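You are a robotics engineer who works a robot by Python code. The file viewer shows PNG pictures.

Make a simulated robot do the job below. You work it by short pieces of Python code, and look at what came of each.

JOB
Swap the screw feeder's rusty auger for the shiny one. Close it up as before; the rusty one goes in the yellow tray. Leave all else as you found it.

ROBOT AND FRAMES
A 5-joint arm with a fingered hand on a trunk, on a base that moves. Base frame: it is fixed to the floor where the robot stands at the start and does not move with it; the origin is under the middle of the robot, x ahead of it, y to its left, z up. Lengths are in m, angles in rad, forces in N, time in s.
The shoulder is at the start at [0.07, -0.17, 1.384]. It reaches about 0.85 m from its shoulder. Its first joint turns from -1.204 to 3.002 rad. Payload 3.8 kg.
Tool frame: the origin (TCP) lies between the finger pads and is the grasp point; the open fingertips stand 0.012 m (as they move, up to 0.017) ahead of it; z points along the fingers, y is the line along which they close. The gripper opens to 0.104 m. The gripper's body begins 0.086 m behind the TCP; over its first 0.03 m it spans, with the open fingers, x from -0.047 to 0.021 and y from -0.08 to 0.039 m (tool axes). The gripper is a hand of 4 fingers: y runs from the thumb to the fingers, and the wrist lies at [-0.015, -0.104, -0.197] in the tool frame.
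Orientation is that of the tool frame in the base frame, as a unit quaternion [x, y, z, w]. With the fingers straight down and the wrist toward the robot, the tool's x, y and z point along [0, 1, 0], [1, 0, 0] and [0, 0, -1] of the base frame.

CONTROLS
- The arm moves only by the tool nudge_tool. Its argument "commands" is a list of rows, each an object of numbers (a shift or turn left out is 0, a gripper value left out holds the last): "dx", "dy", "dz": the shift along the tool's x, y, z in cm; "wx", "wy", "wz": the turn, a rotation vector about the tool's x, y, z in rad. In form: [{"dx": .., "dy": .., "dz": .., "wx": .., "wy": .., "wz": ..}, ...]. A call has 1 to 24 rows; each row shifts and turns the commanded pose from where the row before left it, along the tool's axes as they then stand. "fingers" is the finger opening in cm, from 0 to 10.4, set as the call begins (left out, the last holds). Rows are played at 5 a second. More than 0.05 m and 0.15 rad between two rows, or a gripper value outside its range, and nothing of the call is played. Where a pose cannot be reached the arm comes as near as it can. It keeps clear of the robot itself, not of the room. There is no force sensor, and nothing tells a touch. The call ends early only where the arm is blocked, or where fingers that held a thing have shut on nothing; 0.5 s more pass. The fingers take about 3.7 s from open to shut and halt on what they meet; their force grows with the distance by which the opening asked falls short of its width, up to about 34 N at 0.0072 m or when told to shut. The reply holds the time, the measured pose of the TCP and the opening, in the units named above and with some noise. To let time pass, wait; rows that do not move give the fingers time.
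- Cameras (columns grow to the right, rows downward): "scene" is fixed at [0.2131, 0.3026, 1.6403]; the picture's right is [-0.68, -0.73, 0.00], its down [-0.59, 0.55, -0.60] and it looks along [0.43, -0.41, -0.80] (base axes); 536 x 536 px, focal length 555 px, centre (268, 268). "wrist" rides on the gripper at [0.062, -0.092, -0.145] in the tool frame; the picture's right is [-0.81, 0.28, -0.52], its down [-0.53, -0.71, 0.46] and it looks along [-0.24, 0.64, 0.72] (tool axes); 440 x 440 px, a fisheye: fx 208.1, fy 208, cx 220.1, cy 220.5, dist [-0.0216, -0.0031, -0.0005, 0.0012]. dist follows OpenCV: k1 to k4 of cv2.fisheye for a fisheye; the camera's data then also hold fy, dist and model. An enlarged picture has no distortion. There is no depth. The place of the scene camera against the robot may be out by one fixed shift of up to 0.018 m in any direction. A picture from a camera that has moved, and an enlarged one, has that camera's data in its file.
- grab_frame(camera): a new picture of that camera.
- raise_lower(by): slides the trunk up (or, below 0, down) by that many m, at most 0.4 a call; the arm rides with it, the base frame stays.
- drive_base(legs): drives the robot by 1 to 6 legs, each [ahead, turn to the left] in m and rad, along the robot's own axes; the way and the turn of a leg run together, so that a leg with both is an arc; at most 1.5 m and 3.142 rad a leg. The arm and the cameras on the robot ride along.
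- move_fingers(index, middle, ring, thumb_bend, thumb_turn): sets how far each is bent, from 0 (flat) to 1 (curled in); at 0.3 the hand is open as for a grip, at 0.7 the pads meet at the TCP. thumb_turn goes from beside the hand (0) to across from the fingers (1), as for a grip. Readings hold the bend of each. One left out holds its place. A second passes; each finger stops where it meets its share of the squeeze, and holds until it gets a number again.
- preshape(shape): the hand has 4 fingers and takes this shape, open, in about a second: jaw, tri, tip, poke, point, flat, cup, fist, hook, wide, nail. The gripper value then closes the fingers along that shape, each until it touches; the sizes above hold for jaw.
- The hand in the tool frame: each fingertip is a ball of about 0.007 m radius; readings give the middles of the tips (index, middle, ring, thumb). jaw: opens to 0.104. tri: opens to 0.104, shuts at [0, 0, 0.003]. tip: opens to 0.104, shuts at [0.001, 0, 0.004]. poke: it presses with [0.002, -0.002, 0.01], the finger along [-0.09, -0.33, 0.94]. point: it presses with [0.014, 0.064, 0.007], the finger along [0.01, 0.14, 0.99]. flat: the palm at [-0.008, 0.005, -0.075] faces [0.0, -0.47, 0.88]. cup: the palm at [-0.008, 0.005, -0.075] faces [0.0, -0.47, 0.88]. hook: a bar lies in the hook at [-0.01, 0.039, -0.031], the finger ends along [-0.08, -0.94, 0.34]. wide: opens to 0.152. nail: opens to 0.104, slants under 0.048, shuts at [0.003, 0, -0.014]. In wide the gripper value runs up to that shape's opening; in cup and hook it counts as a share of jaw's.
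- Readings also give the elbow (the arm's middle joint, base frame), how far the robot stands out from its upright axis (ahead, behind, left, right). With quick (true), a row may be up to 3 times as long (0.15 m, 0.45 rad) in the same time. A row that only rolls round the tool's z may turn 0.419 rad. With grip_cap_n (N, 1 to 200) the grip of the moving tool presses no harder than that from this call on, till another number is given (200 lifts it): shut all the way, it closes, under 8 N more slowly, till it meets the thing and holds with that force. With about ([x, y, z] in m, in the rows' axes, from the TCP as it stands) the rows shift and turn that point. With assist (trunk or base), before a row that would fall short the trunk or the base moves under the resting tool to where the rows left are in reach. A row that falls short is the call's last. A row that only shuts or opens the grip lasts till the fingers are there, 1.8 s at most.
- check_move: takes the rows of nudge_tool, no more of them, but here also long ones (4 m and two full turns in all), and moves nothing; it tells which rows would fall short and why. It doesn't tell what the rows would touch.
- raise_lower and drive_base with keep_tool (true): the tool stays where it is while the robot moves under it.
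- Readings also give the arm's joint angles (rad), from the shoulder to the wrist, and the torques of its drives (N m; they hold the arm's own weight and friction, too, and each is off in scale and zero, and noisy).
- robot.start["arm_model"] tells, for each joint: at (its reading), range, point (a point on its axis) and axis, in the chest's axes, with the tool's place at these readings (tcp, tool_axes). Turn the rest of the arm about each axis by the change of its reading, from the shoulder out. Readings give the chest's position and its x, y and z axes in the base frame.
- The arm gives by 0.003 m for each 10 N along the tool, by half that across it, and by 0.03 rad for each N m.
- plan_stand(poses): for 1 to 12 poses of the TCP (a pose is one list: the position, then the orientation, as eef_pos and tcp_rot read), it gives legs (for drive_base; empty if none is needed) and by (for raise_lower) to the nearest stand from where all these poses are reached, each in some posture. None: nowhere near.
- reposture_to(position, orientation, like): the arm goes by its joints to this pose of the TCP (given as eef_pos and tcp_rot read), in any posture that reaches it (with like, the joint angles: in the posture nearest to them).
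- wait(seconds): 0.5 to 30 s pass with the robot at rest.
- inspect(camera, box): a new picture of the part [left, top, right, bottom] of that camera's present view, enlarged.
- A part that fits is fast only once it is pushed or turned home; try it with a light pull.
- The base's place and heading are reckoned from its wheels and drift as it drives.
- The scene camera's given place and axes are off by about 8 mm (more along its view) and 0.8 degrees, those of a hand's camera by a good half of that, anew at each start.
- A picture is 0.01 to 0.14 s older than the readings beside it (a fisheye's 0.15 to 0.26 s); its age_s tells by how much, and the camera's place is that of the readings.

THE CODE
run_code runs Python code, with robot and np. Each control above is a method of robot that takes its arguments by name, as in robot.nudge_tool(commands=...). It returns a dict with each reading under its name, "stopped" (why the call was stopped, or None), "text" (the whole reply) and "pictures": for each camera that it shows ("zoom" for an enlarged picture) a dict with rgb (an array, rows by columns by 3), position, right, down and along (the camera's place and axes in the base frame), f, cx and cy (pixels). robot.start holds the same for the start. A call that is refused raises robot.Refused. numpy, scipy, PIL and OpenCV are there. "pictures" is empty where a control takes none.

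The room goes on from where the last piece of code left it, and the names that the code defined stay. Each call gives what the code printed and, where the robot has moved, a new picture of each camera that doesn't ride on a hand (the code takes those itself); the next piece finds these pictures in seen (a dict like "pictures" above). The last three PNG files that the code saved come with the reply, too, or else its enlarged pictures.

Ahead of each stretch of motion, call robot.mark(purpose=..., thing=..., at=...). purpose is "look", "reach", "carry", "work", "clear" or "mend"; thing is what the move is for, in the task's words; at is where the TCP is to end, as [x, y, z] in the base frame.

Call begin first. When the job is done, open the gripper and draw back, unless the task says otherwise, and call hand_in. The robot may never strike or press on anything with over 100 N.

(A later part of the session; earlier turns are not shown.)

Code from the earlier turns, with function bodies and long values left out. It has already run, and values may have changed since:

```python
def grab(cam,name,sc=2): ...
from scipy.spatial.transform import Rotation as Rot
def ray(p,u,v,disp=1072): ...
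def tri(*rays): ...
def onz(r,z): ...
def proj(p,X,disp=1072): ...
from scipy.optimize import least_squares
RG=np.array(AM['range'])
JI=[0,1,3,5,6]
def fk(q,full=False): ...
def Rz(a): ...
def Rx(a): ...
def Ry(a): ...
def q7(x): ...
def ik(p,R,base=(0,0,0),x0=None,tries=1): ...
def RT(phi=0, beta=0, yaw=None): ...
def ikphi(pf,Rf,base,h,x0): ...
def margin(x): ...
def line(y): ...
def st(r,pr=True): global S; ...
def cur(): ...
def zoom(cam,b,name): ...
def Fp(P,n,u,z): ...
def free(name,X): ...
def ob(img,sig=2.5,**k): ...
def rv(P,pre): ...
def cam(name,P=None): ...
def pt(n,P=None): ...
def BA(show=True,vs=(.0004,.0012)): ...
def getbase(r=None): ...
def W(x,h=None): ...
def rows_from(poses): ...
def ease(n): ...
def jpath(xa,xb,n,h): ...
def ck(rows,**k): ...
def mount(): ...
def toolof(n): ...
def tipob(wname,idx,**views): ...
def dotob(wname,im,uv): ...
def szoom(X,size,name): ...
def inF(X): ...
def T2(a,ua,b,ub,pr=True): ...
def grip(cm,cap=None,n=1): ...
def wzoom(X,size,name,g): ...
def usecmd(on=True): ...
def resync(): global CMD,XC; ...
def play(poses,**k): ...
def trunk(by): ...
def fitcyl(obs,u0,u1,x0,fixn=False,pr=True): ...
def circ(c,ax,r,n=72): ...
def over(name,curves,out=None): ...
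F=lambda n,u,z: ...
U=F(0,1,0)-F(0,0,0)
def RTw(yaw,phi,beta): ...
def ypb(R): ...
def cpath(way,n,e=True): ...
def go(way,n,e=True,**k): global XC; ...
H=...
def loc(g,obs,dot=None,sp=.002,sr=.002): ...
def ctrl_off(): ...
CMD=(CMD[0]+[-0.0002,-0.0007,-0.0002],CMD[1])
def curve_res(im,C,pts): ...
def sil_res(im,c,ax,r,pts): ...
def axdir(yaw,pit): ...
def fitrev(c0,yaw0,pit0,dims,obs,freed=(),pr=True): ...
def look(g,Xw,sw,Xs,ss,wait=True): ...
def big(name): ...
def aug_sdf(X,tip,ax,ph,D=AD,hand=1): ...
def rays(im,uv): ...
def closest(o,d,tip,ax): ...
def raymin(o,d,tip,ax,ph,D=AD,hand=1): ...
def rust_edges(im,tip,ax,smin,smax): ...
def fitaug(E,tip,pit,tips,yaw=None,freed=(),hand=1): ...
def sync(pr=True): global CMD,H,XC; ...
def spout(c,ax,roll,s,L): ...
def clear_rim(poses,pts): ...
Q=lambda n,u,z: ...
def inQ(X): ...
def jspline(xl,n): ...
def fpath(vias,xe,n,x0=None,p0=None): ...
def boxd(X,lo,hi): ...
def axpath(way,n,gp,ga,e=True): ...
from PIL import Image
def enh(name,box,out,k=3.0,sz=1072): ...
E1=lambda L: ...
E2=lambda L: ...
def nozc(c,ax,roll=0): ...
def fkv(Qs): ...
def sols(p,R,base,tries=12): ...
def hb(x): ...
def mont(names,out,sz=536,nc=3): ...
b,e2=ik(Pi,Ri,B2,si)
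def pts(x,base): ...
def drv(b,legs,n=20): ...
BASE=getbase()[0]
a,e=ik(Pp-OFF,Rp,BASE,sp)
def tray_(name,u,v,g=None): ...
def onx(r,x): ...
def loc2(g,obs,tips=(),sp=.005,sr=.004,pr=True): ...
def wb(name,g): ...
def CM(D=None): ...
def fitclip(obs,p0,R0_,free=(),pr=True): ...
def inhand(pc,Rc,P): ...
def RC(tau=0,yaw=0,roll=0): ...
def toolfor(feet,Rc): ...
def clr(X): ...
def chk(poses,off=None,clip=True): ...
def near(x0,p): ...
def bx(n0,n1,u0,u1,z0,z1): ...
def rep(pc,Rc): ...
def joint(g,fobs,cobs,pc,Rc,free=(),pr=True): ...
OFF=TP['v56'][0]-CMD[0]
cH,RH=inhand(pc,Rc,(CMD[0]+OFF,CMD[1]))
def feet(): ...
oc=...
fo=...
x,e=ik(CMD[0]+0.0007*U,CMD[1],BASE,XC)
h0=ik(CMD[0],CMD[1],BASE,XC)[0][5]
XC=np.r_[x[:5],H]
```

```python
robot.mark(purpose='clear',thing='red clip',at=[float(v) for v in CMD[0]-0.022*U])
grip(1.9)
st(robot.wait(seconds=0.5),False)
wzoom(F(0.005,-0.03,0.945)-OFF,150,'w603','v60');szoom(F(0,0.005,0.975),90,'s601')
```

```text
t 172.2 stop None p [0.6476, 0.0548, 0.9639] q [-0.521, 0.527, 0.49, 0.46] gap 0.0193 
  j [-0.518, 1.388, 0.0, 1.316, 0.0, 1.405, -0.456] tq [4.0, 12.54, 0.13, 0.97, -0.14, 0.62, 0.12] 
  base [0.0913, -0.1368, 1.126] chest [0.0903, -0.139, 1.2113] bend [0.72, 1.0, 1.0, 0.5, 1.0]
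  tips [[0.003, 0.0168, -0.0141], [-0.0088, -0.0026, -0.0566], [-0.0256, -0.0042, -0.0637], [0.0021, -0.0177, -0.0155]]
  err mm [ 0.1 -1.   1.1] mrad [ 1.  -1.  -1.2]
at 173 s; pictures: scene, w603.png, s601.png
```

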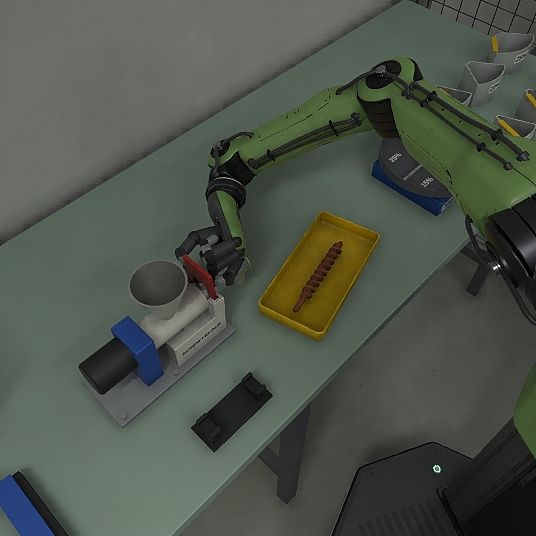

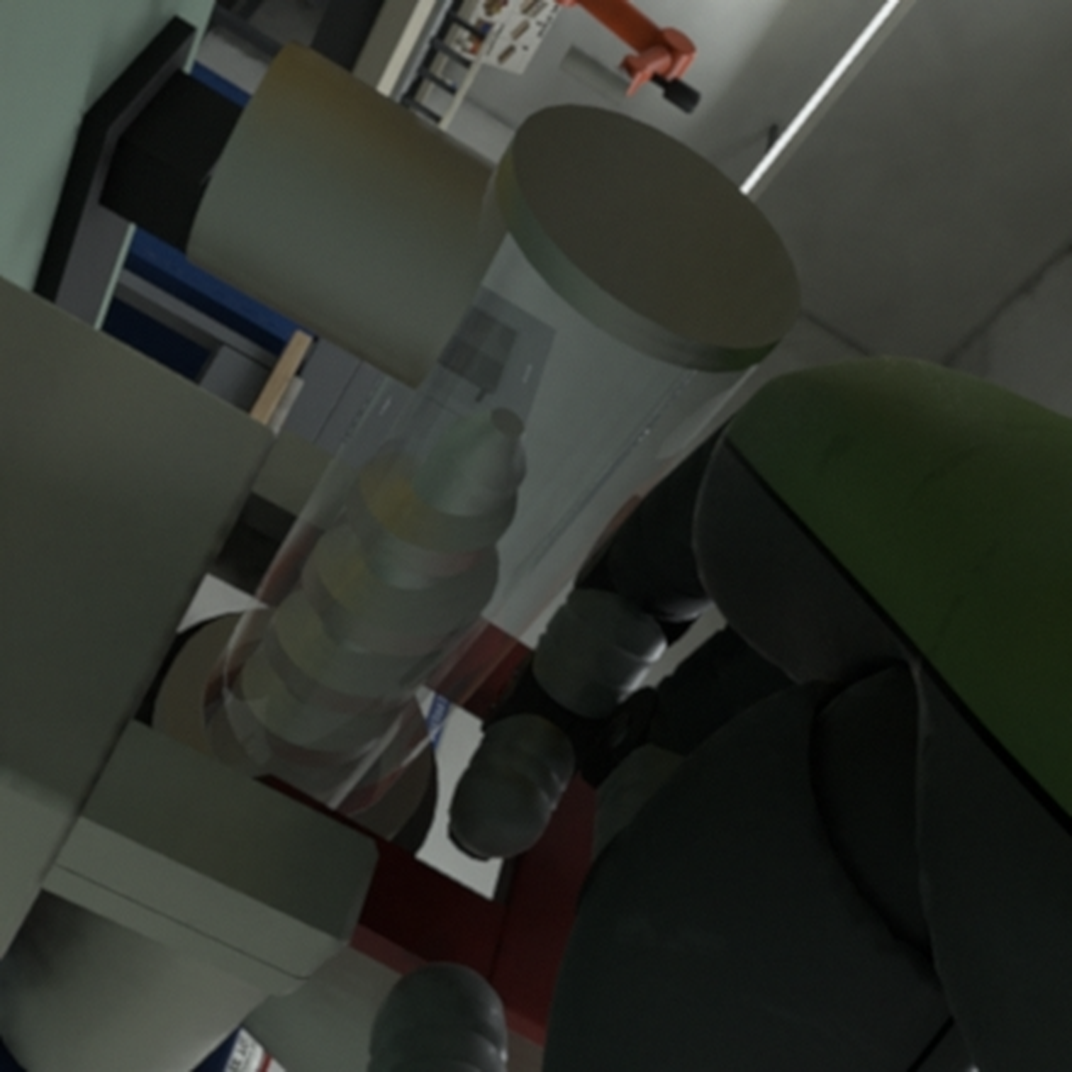

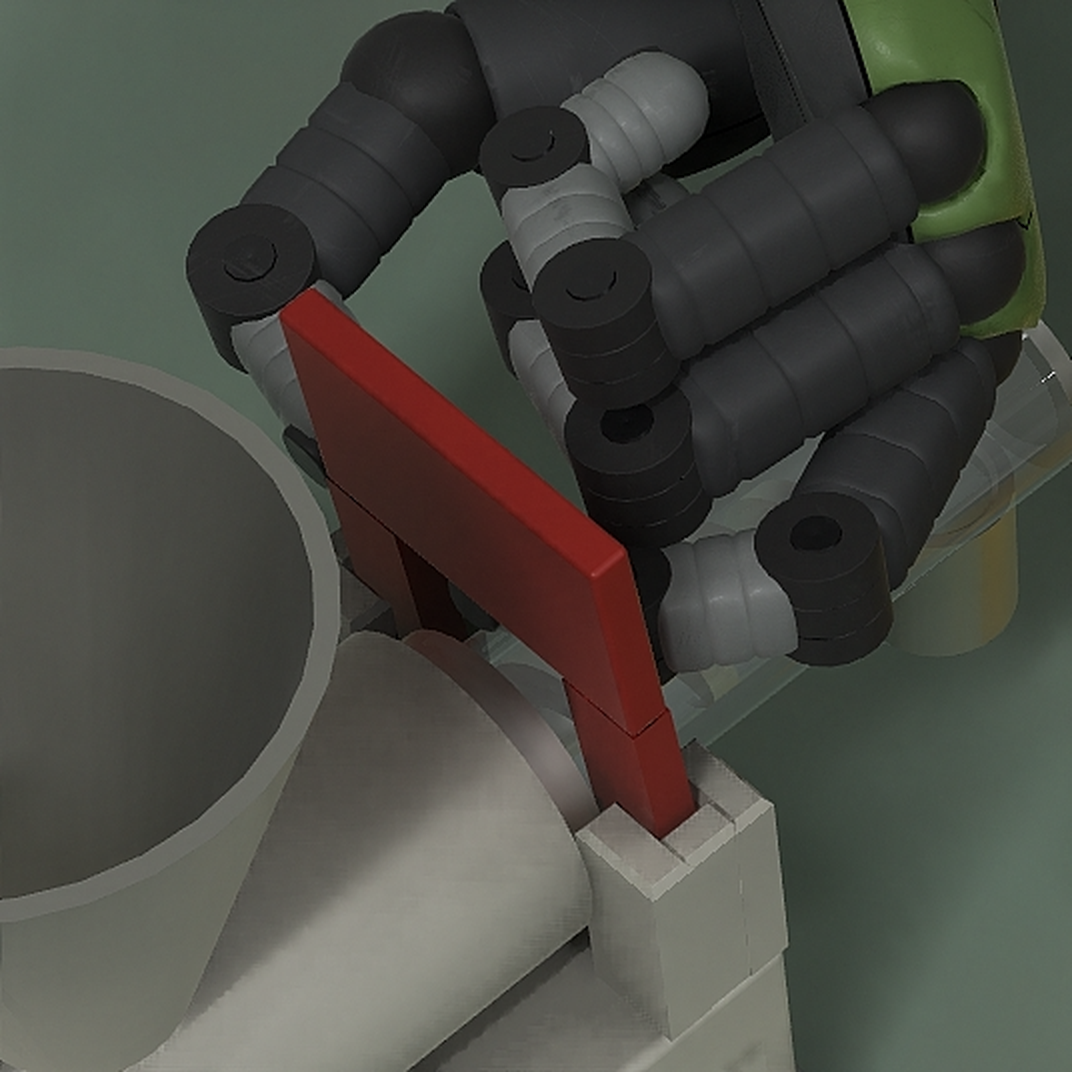

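```python
Hm=ik(CMD[0],CMD[1],BASE,XC)[0][5]
def near2(x0,p,R=None,h=None,wr=0.3):
    h=Hm if h is None else h;R=CMD[1] if R is None else R
    def f(x):
        a,b=W(np.r_[x,h]);return np.r_[(a-p)*100,wr*Rot.from_matrix(b@R.T).as_rotvec()]
    return np.r_[least_squares(f,x0[:5]).x,h]
ps=[CMD];x=XC
for du,dz in [(0.002,0),(0.005,0.0002),(0.009,0.0008),(0.014,0.002),(0.019,0.004),(0.023,0.007)]:
    x=near2(x,CMD[0]-du*U+[0,0,dz]);ps.append(W(x))
print([(Rot.from_matrix(R@CMD[1].T).as_rotvec()*1e3).round(0) for p,R in ps]);chk(ps,clip=False)
```

```text
[array([-0.,  0., -0.]), array([1., 1., 4.]), array([ 3.,  3., 11.]), array([ 6.,  6., 20.]), array([11.,  9., 33.]), array([15., 14., 47.]), array([20., 18., 62.])]
[ 21.  21. 964.] hand noz[4] 2.4
[ 21.  19. 964.] hand noz[4] 2.5
[ 21.  16. 964.] hand noz[4] 2.7
[ 21.  12. 965.] hand noz[4] 3.4
[ 21.   7. 966.] hand noz[3] 4.5
[ 21.   2. 968.] hand noz[3] 6.1
[ 21.  -2. 971.] hand noz[3] 8.7
at 173 s; pictures: none, as the robot has not moved
```

```python
ps=[CMD];x=XC
for du,dz in [(0.002,0.0003),(0.005,0.0009),(0.009,0.002),(0.014,0.004),(0.019,0.008),(0.023,0.014)]:
    x=near2(x,CMD[0]-du*U+[0,0,dz]);ps.append(W(x))
play(ps);XC=np.r_[x[:5],H]
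st(robot.wait(seconds=0.5),False)
wzoom(F(0.005,-0.01,0.945)-OFF,150,'w613','v61');zoom('scene',[175,240,265,330],'s611')
Image.open('s1.png').save('t1.png')
```

```text
t 174.4 stop None p [0.6484, 0.032, 0.9769] q [0.532, -0.505, -0.52, -0.438] gap 0.0196 
  j [-0.513, 1.403, 0.0, 1.236, 0.0, 1.571, -0.442] tq [4.39, 12.55, 0.13, 0.6, -0.11, 0.43, 0.13] 
  base [0.0914, -0.1368, 1.126] chest [0.0901, -0.1384, 1.2084] bend [0.72, 0.93, 0.96, 0.5, 1.0]
  err mm [ 0.2 -0.9  0.1] mrad [-3.8 -0.4  2.8]
at 175 s; pictures: scene, w613.png, s611.png, t1.png
```

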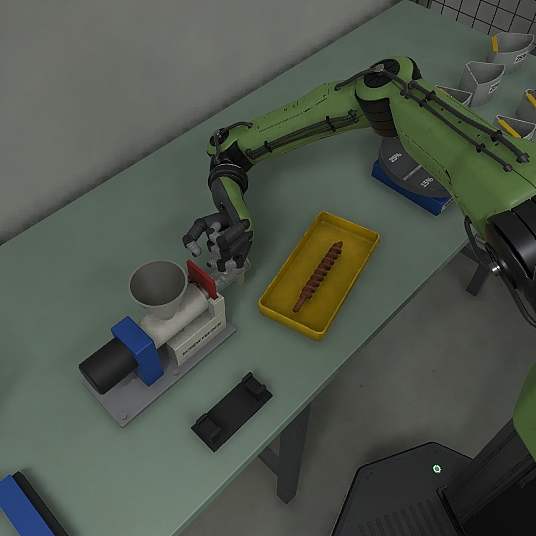

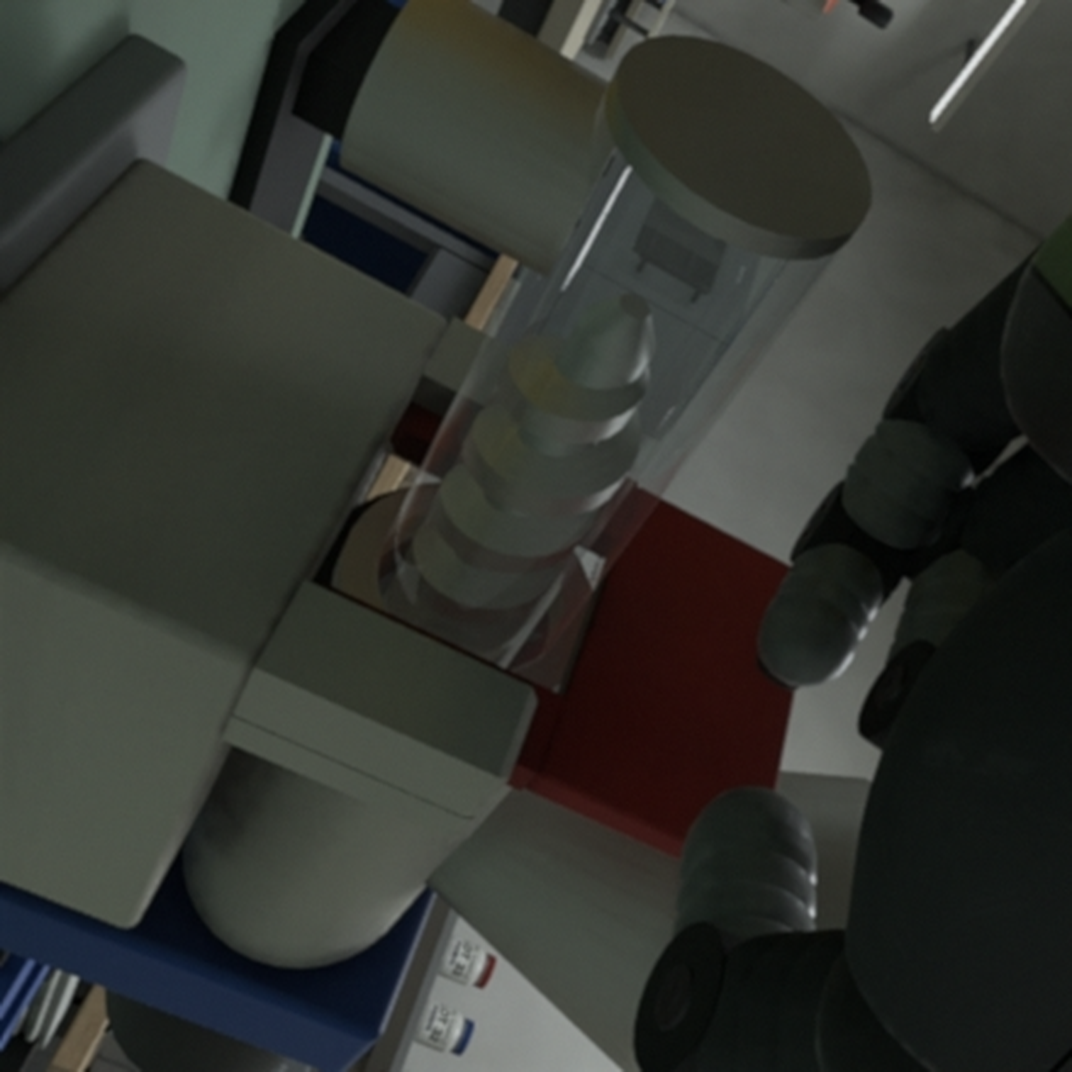

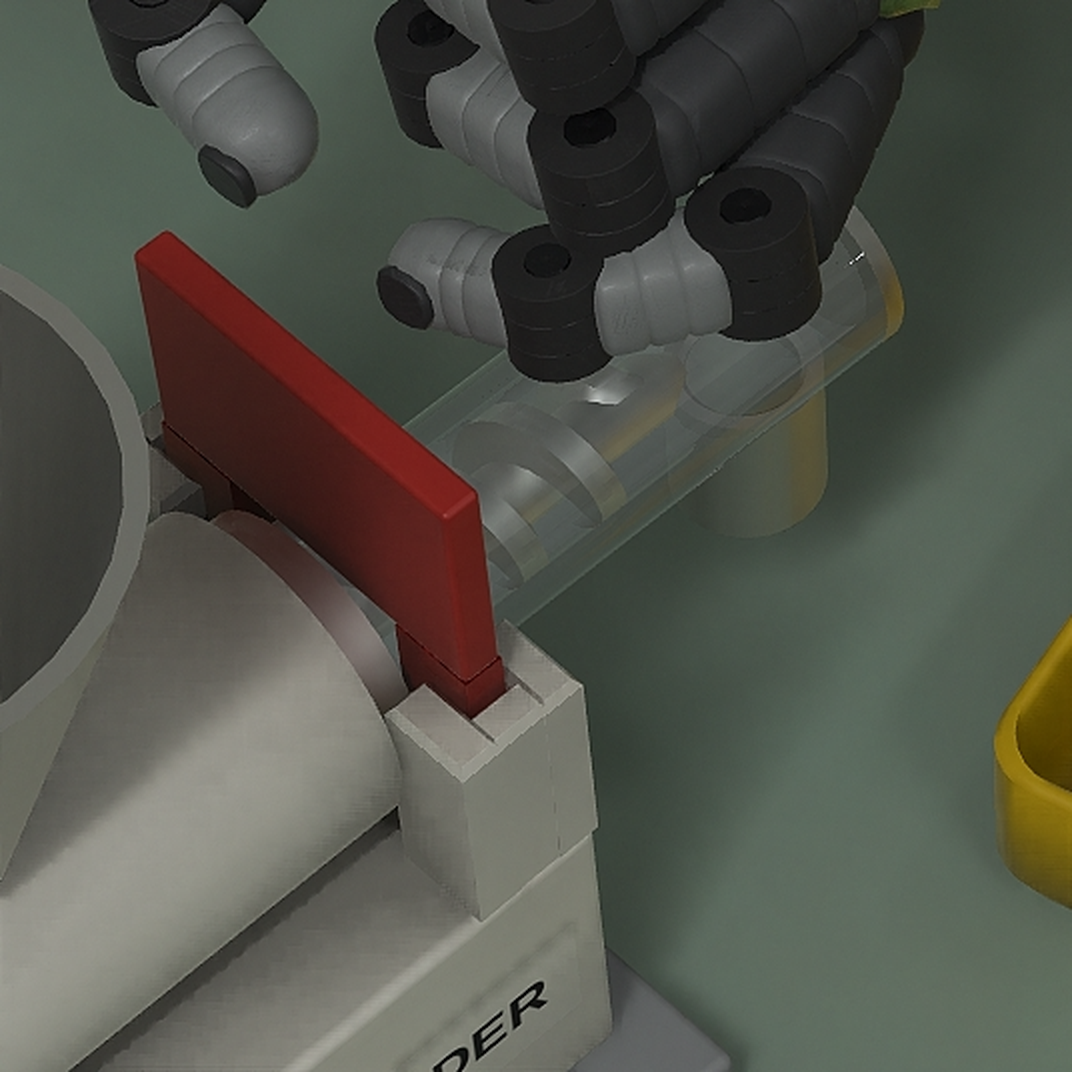

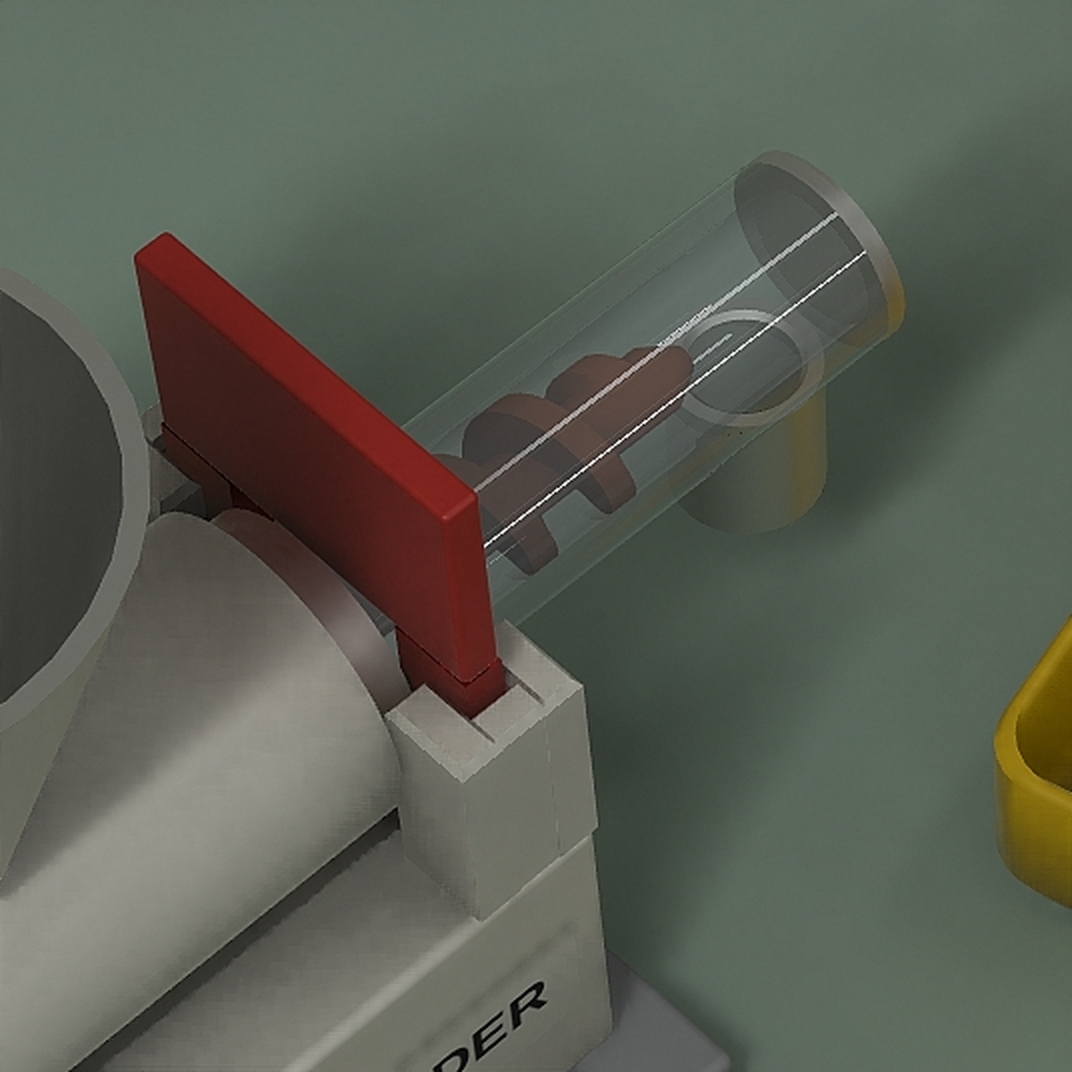

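```python
pe=F(0.03,-0.09,1.12)-OFF
robot.mark(purpose='clear',thing='screw feeder',at=[float(v) for v in pe])
xm=near2(XC,CMD[0]+[0,-0.02,0.045]);xe=near2(xm,pe)
ps=jspline([XC,xm,xe],14);ps=[CMD]+[(p+[0,0,Hm-H],R) for p,R in ps[1:]];print(xe,margin(xe));chk(ps[:5],clip=False)
play(ps,fingers=10.4);XC=np.r_[xe[:5],H]
st(robot.wait(seconds=1.0))
zoom('scene',[175,240,265,330],'s621');zoom('scene',[245,200,395,350],'s622')
a=np.array(Image.open('pics/000_scene.png').convert('RGB'));b=robot.grab_frame(camera='scene')['pictures']['scene']['rgb']
Image.fromarray(np.hstack([a,b])).resize((1608,804),Image.LANCZOS).save('cmp.png')
```

```text
[-0.2496  1.5225  0.9314  2.2617 -0.1535  1.2078] -0.25459964883306263
[ 21.  -2. 978.] hand noz[3] 15.2
[ 21.  -4. 983.] hand noz[3] 20.2
[ 20.  -7. 991.] hand noz[3] 27.8
[  20.  -12. 1001.] hand noz[3] 38.0
[  20.  -17. 1013.] hand noz[3] 50.4
Traceback (most recent call last):
  File "code142", line 5, in <module>
    play(ps,fingers=10.4);XC=np.r_[xe[:5],H]
    ~~~~^^^^^^^^^^^^^^^^^
  File "code33", line 14, in play
    r=_play(poses,**k)
  File "code19", line 6, in play
    if not c.startswith('every'): raise RuntimeError(c)
                                  ^^^^^^^^^^^^^^^^^^^^^
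RuntimeError: would fall short: row 9, 10, 11, 12, 13, 14 (row 9: joint 4 at its end (1 is at the shoulder); short by 0.012 m and 0.035 rad; no clear posture reaches the last pose from here; with assist the robot looks for a place fro
at 175 s; pictures: scene
```

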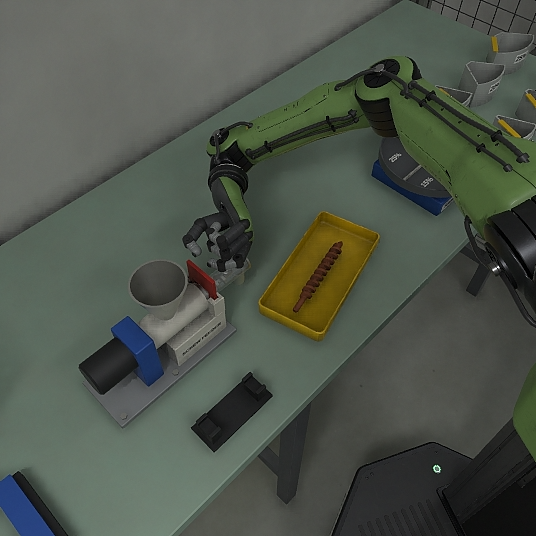

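```python
def near3(x0,p):
    s=least_squares(lambda x:np.r_[(W(np.r_[x,Hm])[0]-p)*100,(x-x0[:5])*[1,1,1,3,2]],x0[:5]);return np.r_[s.x,Hm]
xm=near3(XC,CMD[0]+[0,-0.02,0.045]);xe=near3(xm,pe)
ps=jspline([XC,xm,xe],14);ps=[CMD]+[(p+[0,0,Hm-H],R) for p,R in ps[1:]];print(xe,margin(xe),pts(xe,BASE));chk(ps[:5],clip=False)
assert margin(xe)>0.1 and pts(xe,BASE)[2][2]>1.1
play(ps,fingers=10.4);XC=np.r_[xe[:5],H]
st(robot.wait(seconds=1.0))
zoom('scene',[175,240,265,330],'s621');zoom('scene',[245,200,395,350],'s622')
a=np.array(Image.open('pics/000_scene.png').convert('RGB'));b=robot.grab_frame(camera='scene')['pictures']['scene']['rgb']
Image.fromarray(np.hstack([a,b])).resize((1608,804),Image.LANCZOS).save('cmp.png')
```

```text
[-0.3586  1.5775  0.9372  2.2522 -0.4672  1.2078] -0.2451009261552919 [array([ 0.21 , -0.118,  1.208]), array([ 0.273, -0.148,  1.208]), array([ 0.591, -0.268,  1.2  ]), array([ 0.85 , -0.172,  1.127]), array([ 0.799, -0.151,  1.127]), array([ 0.66 , -0.053,  1.118])]
[ 21.  -2. 978.] hand noz[3] 15.2
[ 21.  -4. 984.] hand noz[3] 20.6
[ 21.  -7. 993.] hand noz[3] 29.2
[  21.  -10. 1003.] hand noz[3] 40.4
[  21.  -16. 1015.] hand noz[3] 52.7
Traceback (most recent call last):
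  File "code143", line 5, in <module>
    assert margin(xe)>0.1 and pts(xe,BASE)[2][2]>1.1
           ^^^^^^^^^^^^^^^^^^^^^^^^^^^^^^^^^^^^^^^^^
AssertionError
at 175 s; pictures: none, as the robot has not moved
```

```python
def near4(x0,p):
    s=least_squares(lambda x:np.r_[(W(np.r_[x,Hm])[0]-p)*[10,15,60],x-x0[:5]],x0[:5],bounds=(RG[JI,0]+.15,RG[JI,1]-.15));return np.r_[s.x,Hm]
xe=near4(XC,np.array([0.64,-0.02,1.15]));print(xe,margin(xe),pts(xe,BASE))
ps=jpath(XC,xe,14,Hm);ps[0]=CMD;chk(ps,clip=False)
print([round(float(min(v.min() for v in clr(p+OFF+np.array([[0,.06,.01],[0,-.06,.01],[0,.02,.01]])@R.T).values())),3) for p,R in ps]);print(ck(rows_from(ps)))
```

```text
[-0.1889  1.5744  1.1201  1.8571 -0.5373  1.2078] 0.15000000000000013 [array([ 0.21 , -0.118,  1.208]), array([ 0.273, -0.148,  1.208]), array([ 0.592, -0.267,  1.204]), array([ 0.83 , -0.117,  1.159]), array([ 0.784, -0.086,  1.157]), array([0.67 , 0.04 , 1.149])]
[ 21.  -2. 978.] hand noz[3] 15.2
[ 22.  -1. 984.] hand noz[3] 19.6
[ 24.   1. 993.] hand noz[3] 26.4
[  27.    3. 1004.] hand noz[3] 35.5
[  30.    5. 1017.] hand noz[3] 46.5
[  32.    7. 1032.] hand hop[0] 42.3
[  35.    9. 1048.] hand hop[0] 42.8
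[  37.    9. 1064.] hand hop[0] 49.0
[  39.   10. 1080.] hand hop[0] 58.9
[  41.    9. 1096.] hand hop[1] 70.2
[  42.    9. 1111.] hand hop[1] 81.0
[  42.    7. 1124.] hand hop[1] 91.6
[  43.    6. 1136.] hand hop[1] 101.0
[  43.    5. 1144.] hand hop[1] 108.5
[  43.    4. 1150.] hand hop[2] 113.5
[0.021, 0.025, 0.032, 0.037, 0.031, 0.025, 0.029, 0.041, 0.054, 0.066, 0.078, 0.09, 0.099, 0.107, 0.112]
every row is in reach
at 175 s; pictures: scene
```

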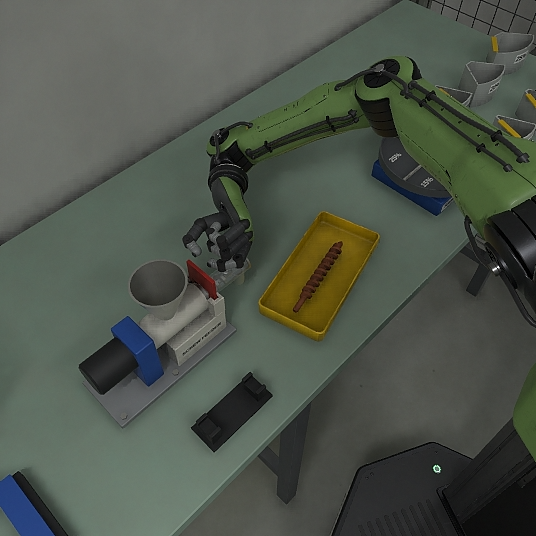

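```python
robot.mark(purpose='clear',thing='screw feeder',at=[float(v) for v in ps[-1][0]])
play(ps,fingers=10.4);XC=np.r_[xe[:5],H]
st(robot.wait(seconds=1.0))
zoom('scene',[175,240,265,330],'s621');zoom('scene',[245,200,395,350],'s622')
a=np.array(Image.open('pics/000_scene.png').convert('RGB'));b=robot.grab_frame(camera='scene')['pictures']['scene']['rgb']
Image.fromarray(np.hstack([a,b])).resize((1608,804),Image.LANCZOS).save('cmp.png')
```

```text
t 178.1 stop None p [0.6702, 0.0402, 1.1493] q [0.577, -0.282, -0.555, -0.529] gap 0.0932 
  j [-0.199, 1.578, 0.0, 1.124, 0.0, 1.854, -0.546] tq [5.6, 14.15, 0.11, -0.41, -0.09, 0.03, 0.14] 
  base [0.0914, -0.1368, 1.126] chest [0.0907, -0.1386, 1.2105] bend [0.31, 0.93, 0.95, 0.14, 0.97]
  err mm [-0.1  0.5  0.2] mrad [-3.4 -3.2  0.8]
t 179.1 stop None p [0.6704, 0.0403, 1.1492] q [0.576, -0.282, -0.555, -0.529] gap 0.0932 
  j [-0.199, 1.576, 0.0, 1.124, 0.0, 1.854, -0.545] tq [4.98, 14.61, 0.22, -0.5, -0.12, 0.1, 0.13] 
  base [0.0914, -0.1368, 1.126] chest [0.0907, -0.1386, 1.2105] bend [0.31, 0.93, 0.95, 0.14, 0.97]
at 180 s; pictures: scene, s621.png, s622.png, cmp.png
```

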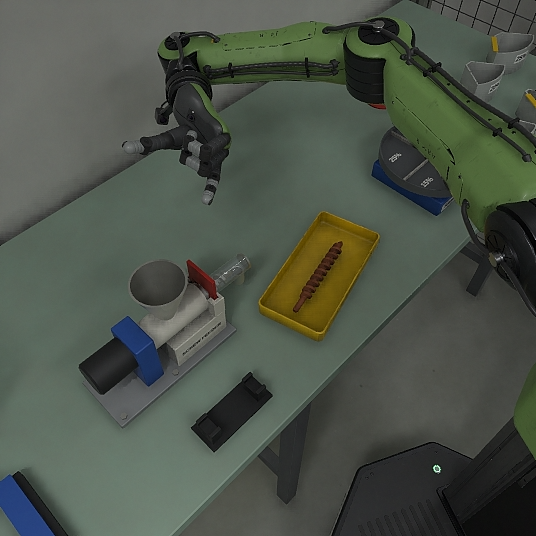

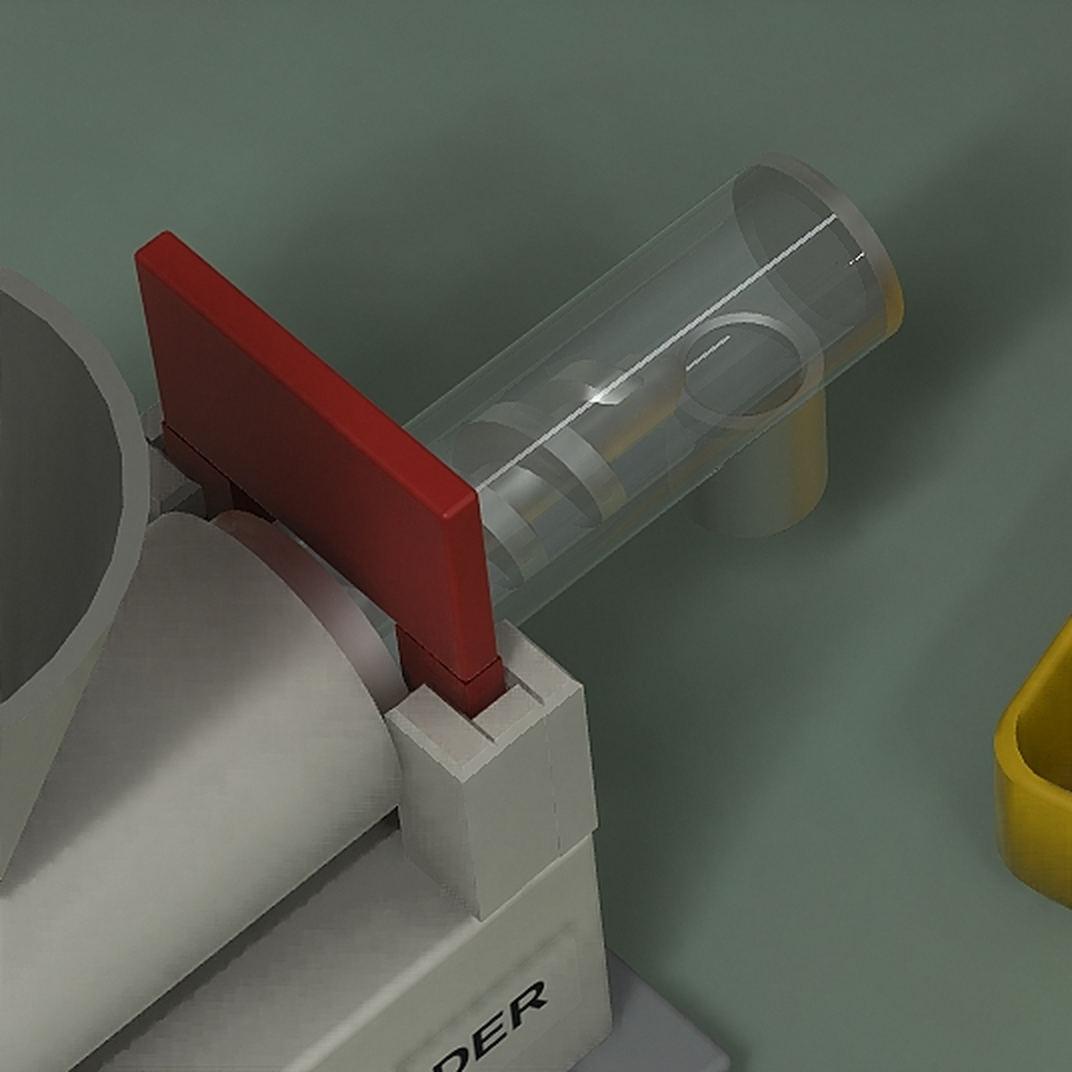

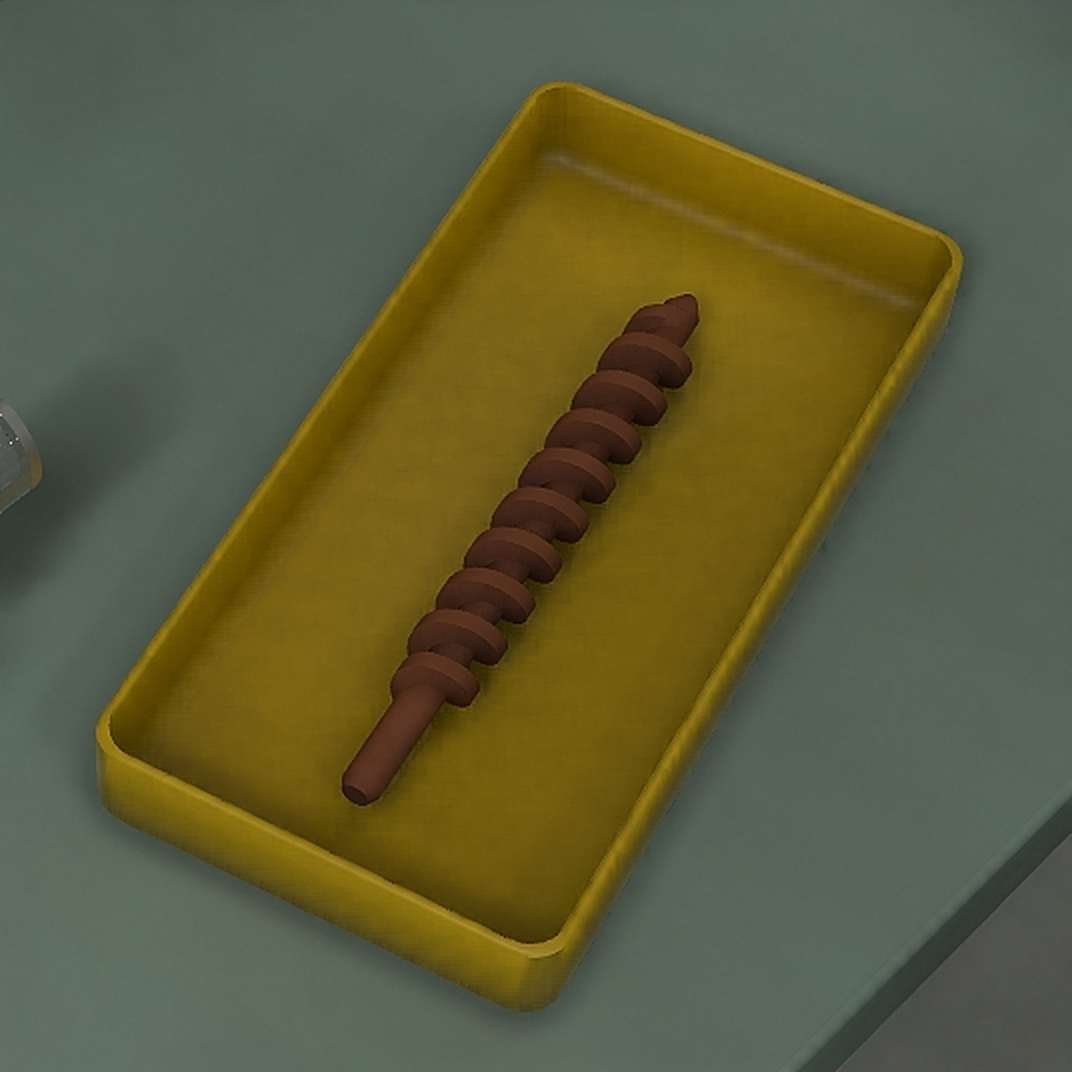

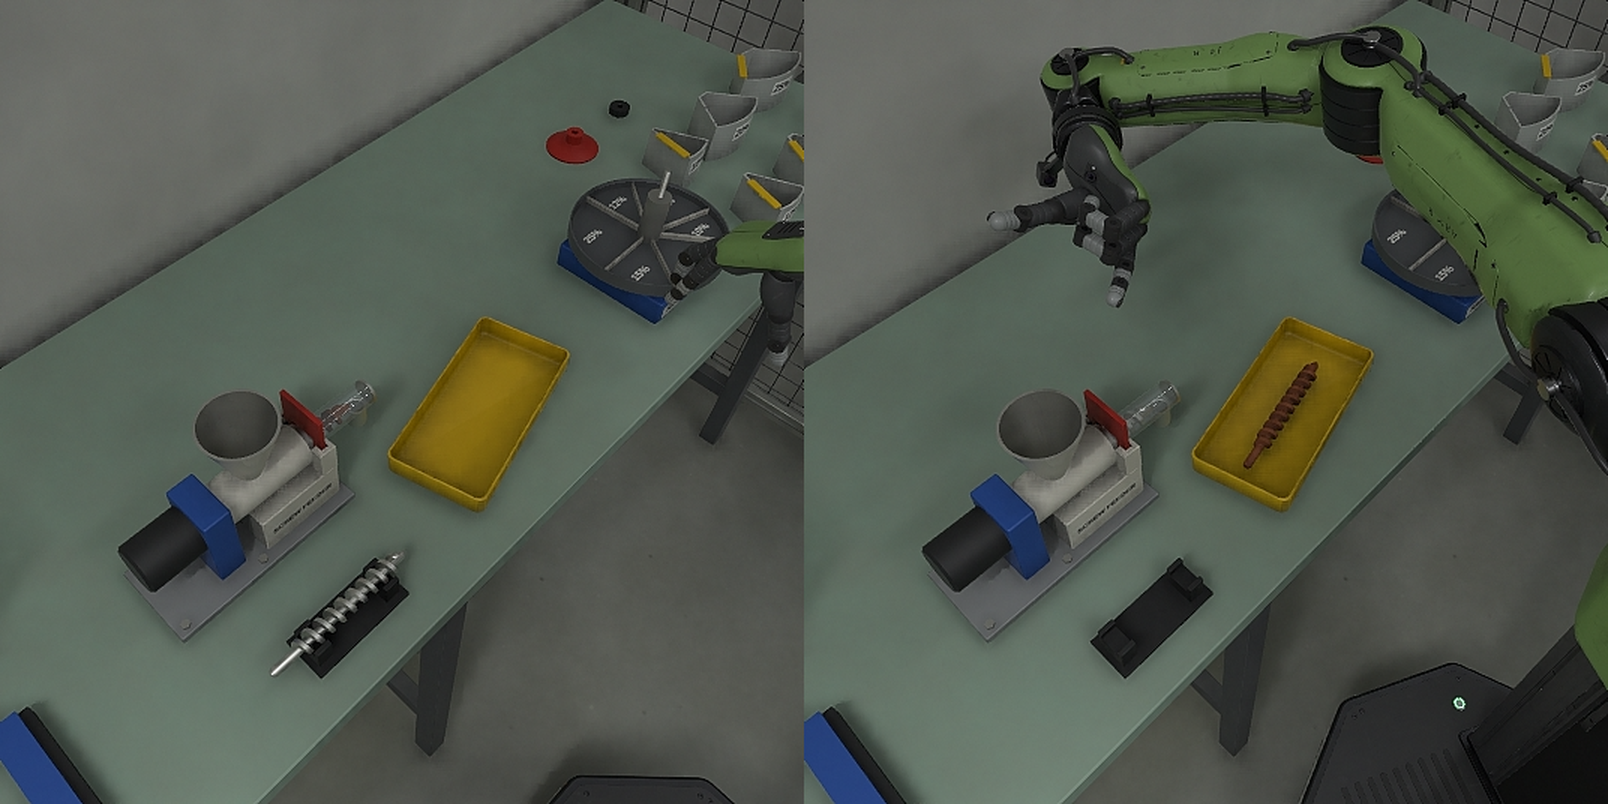

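Request:
hand_in()

```text
Handed in.
```

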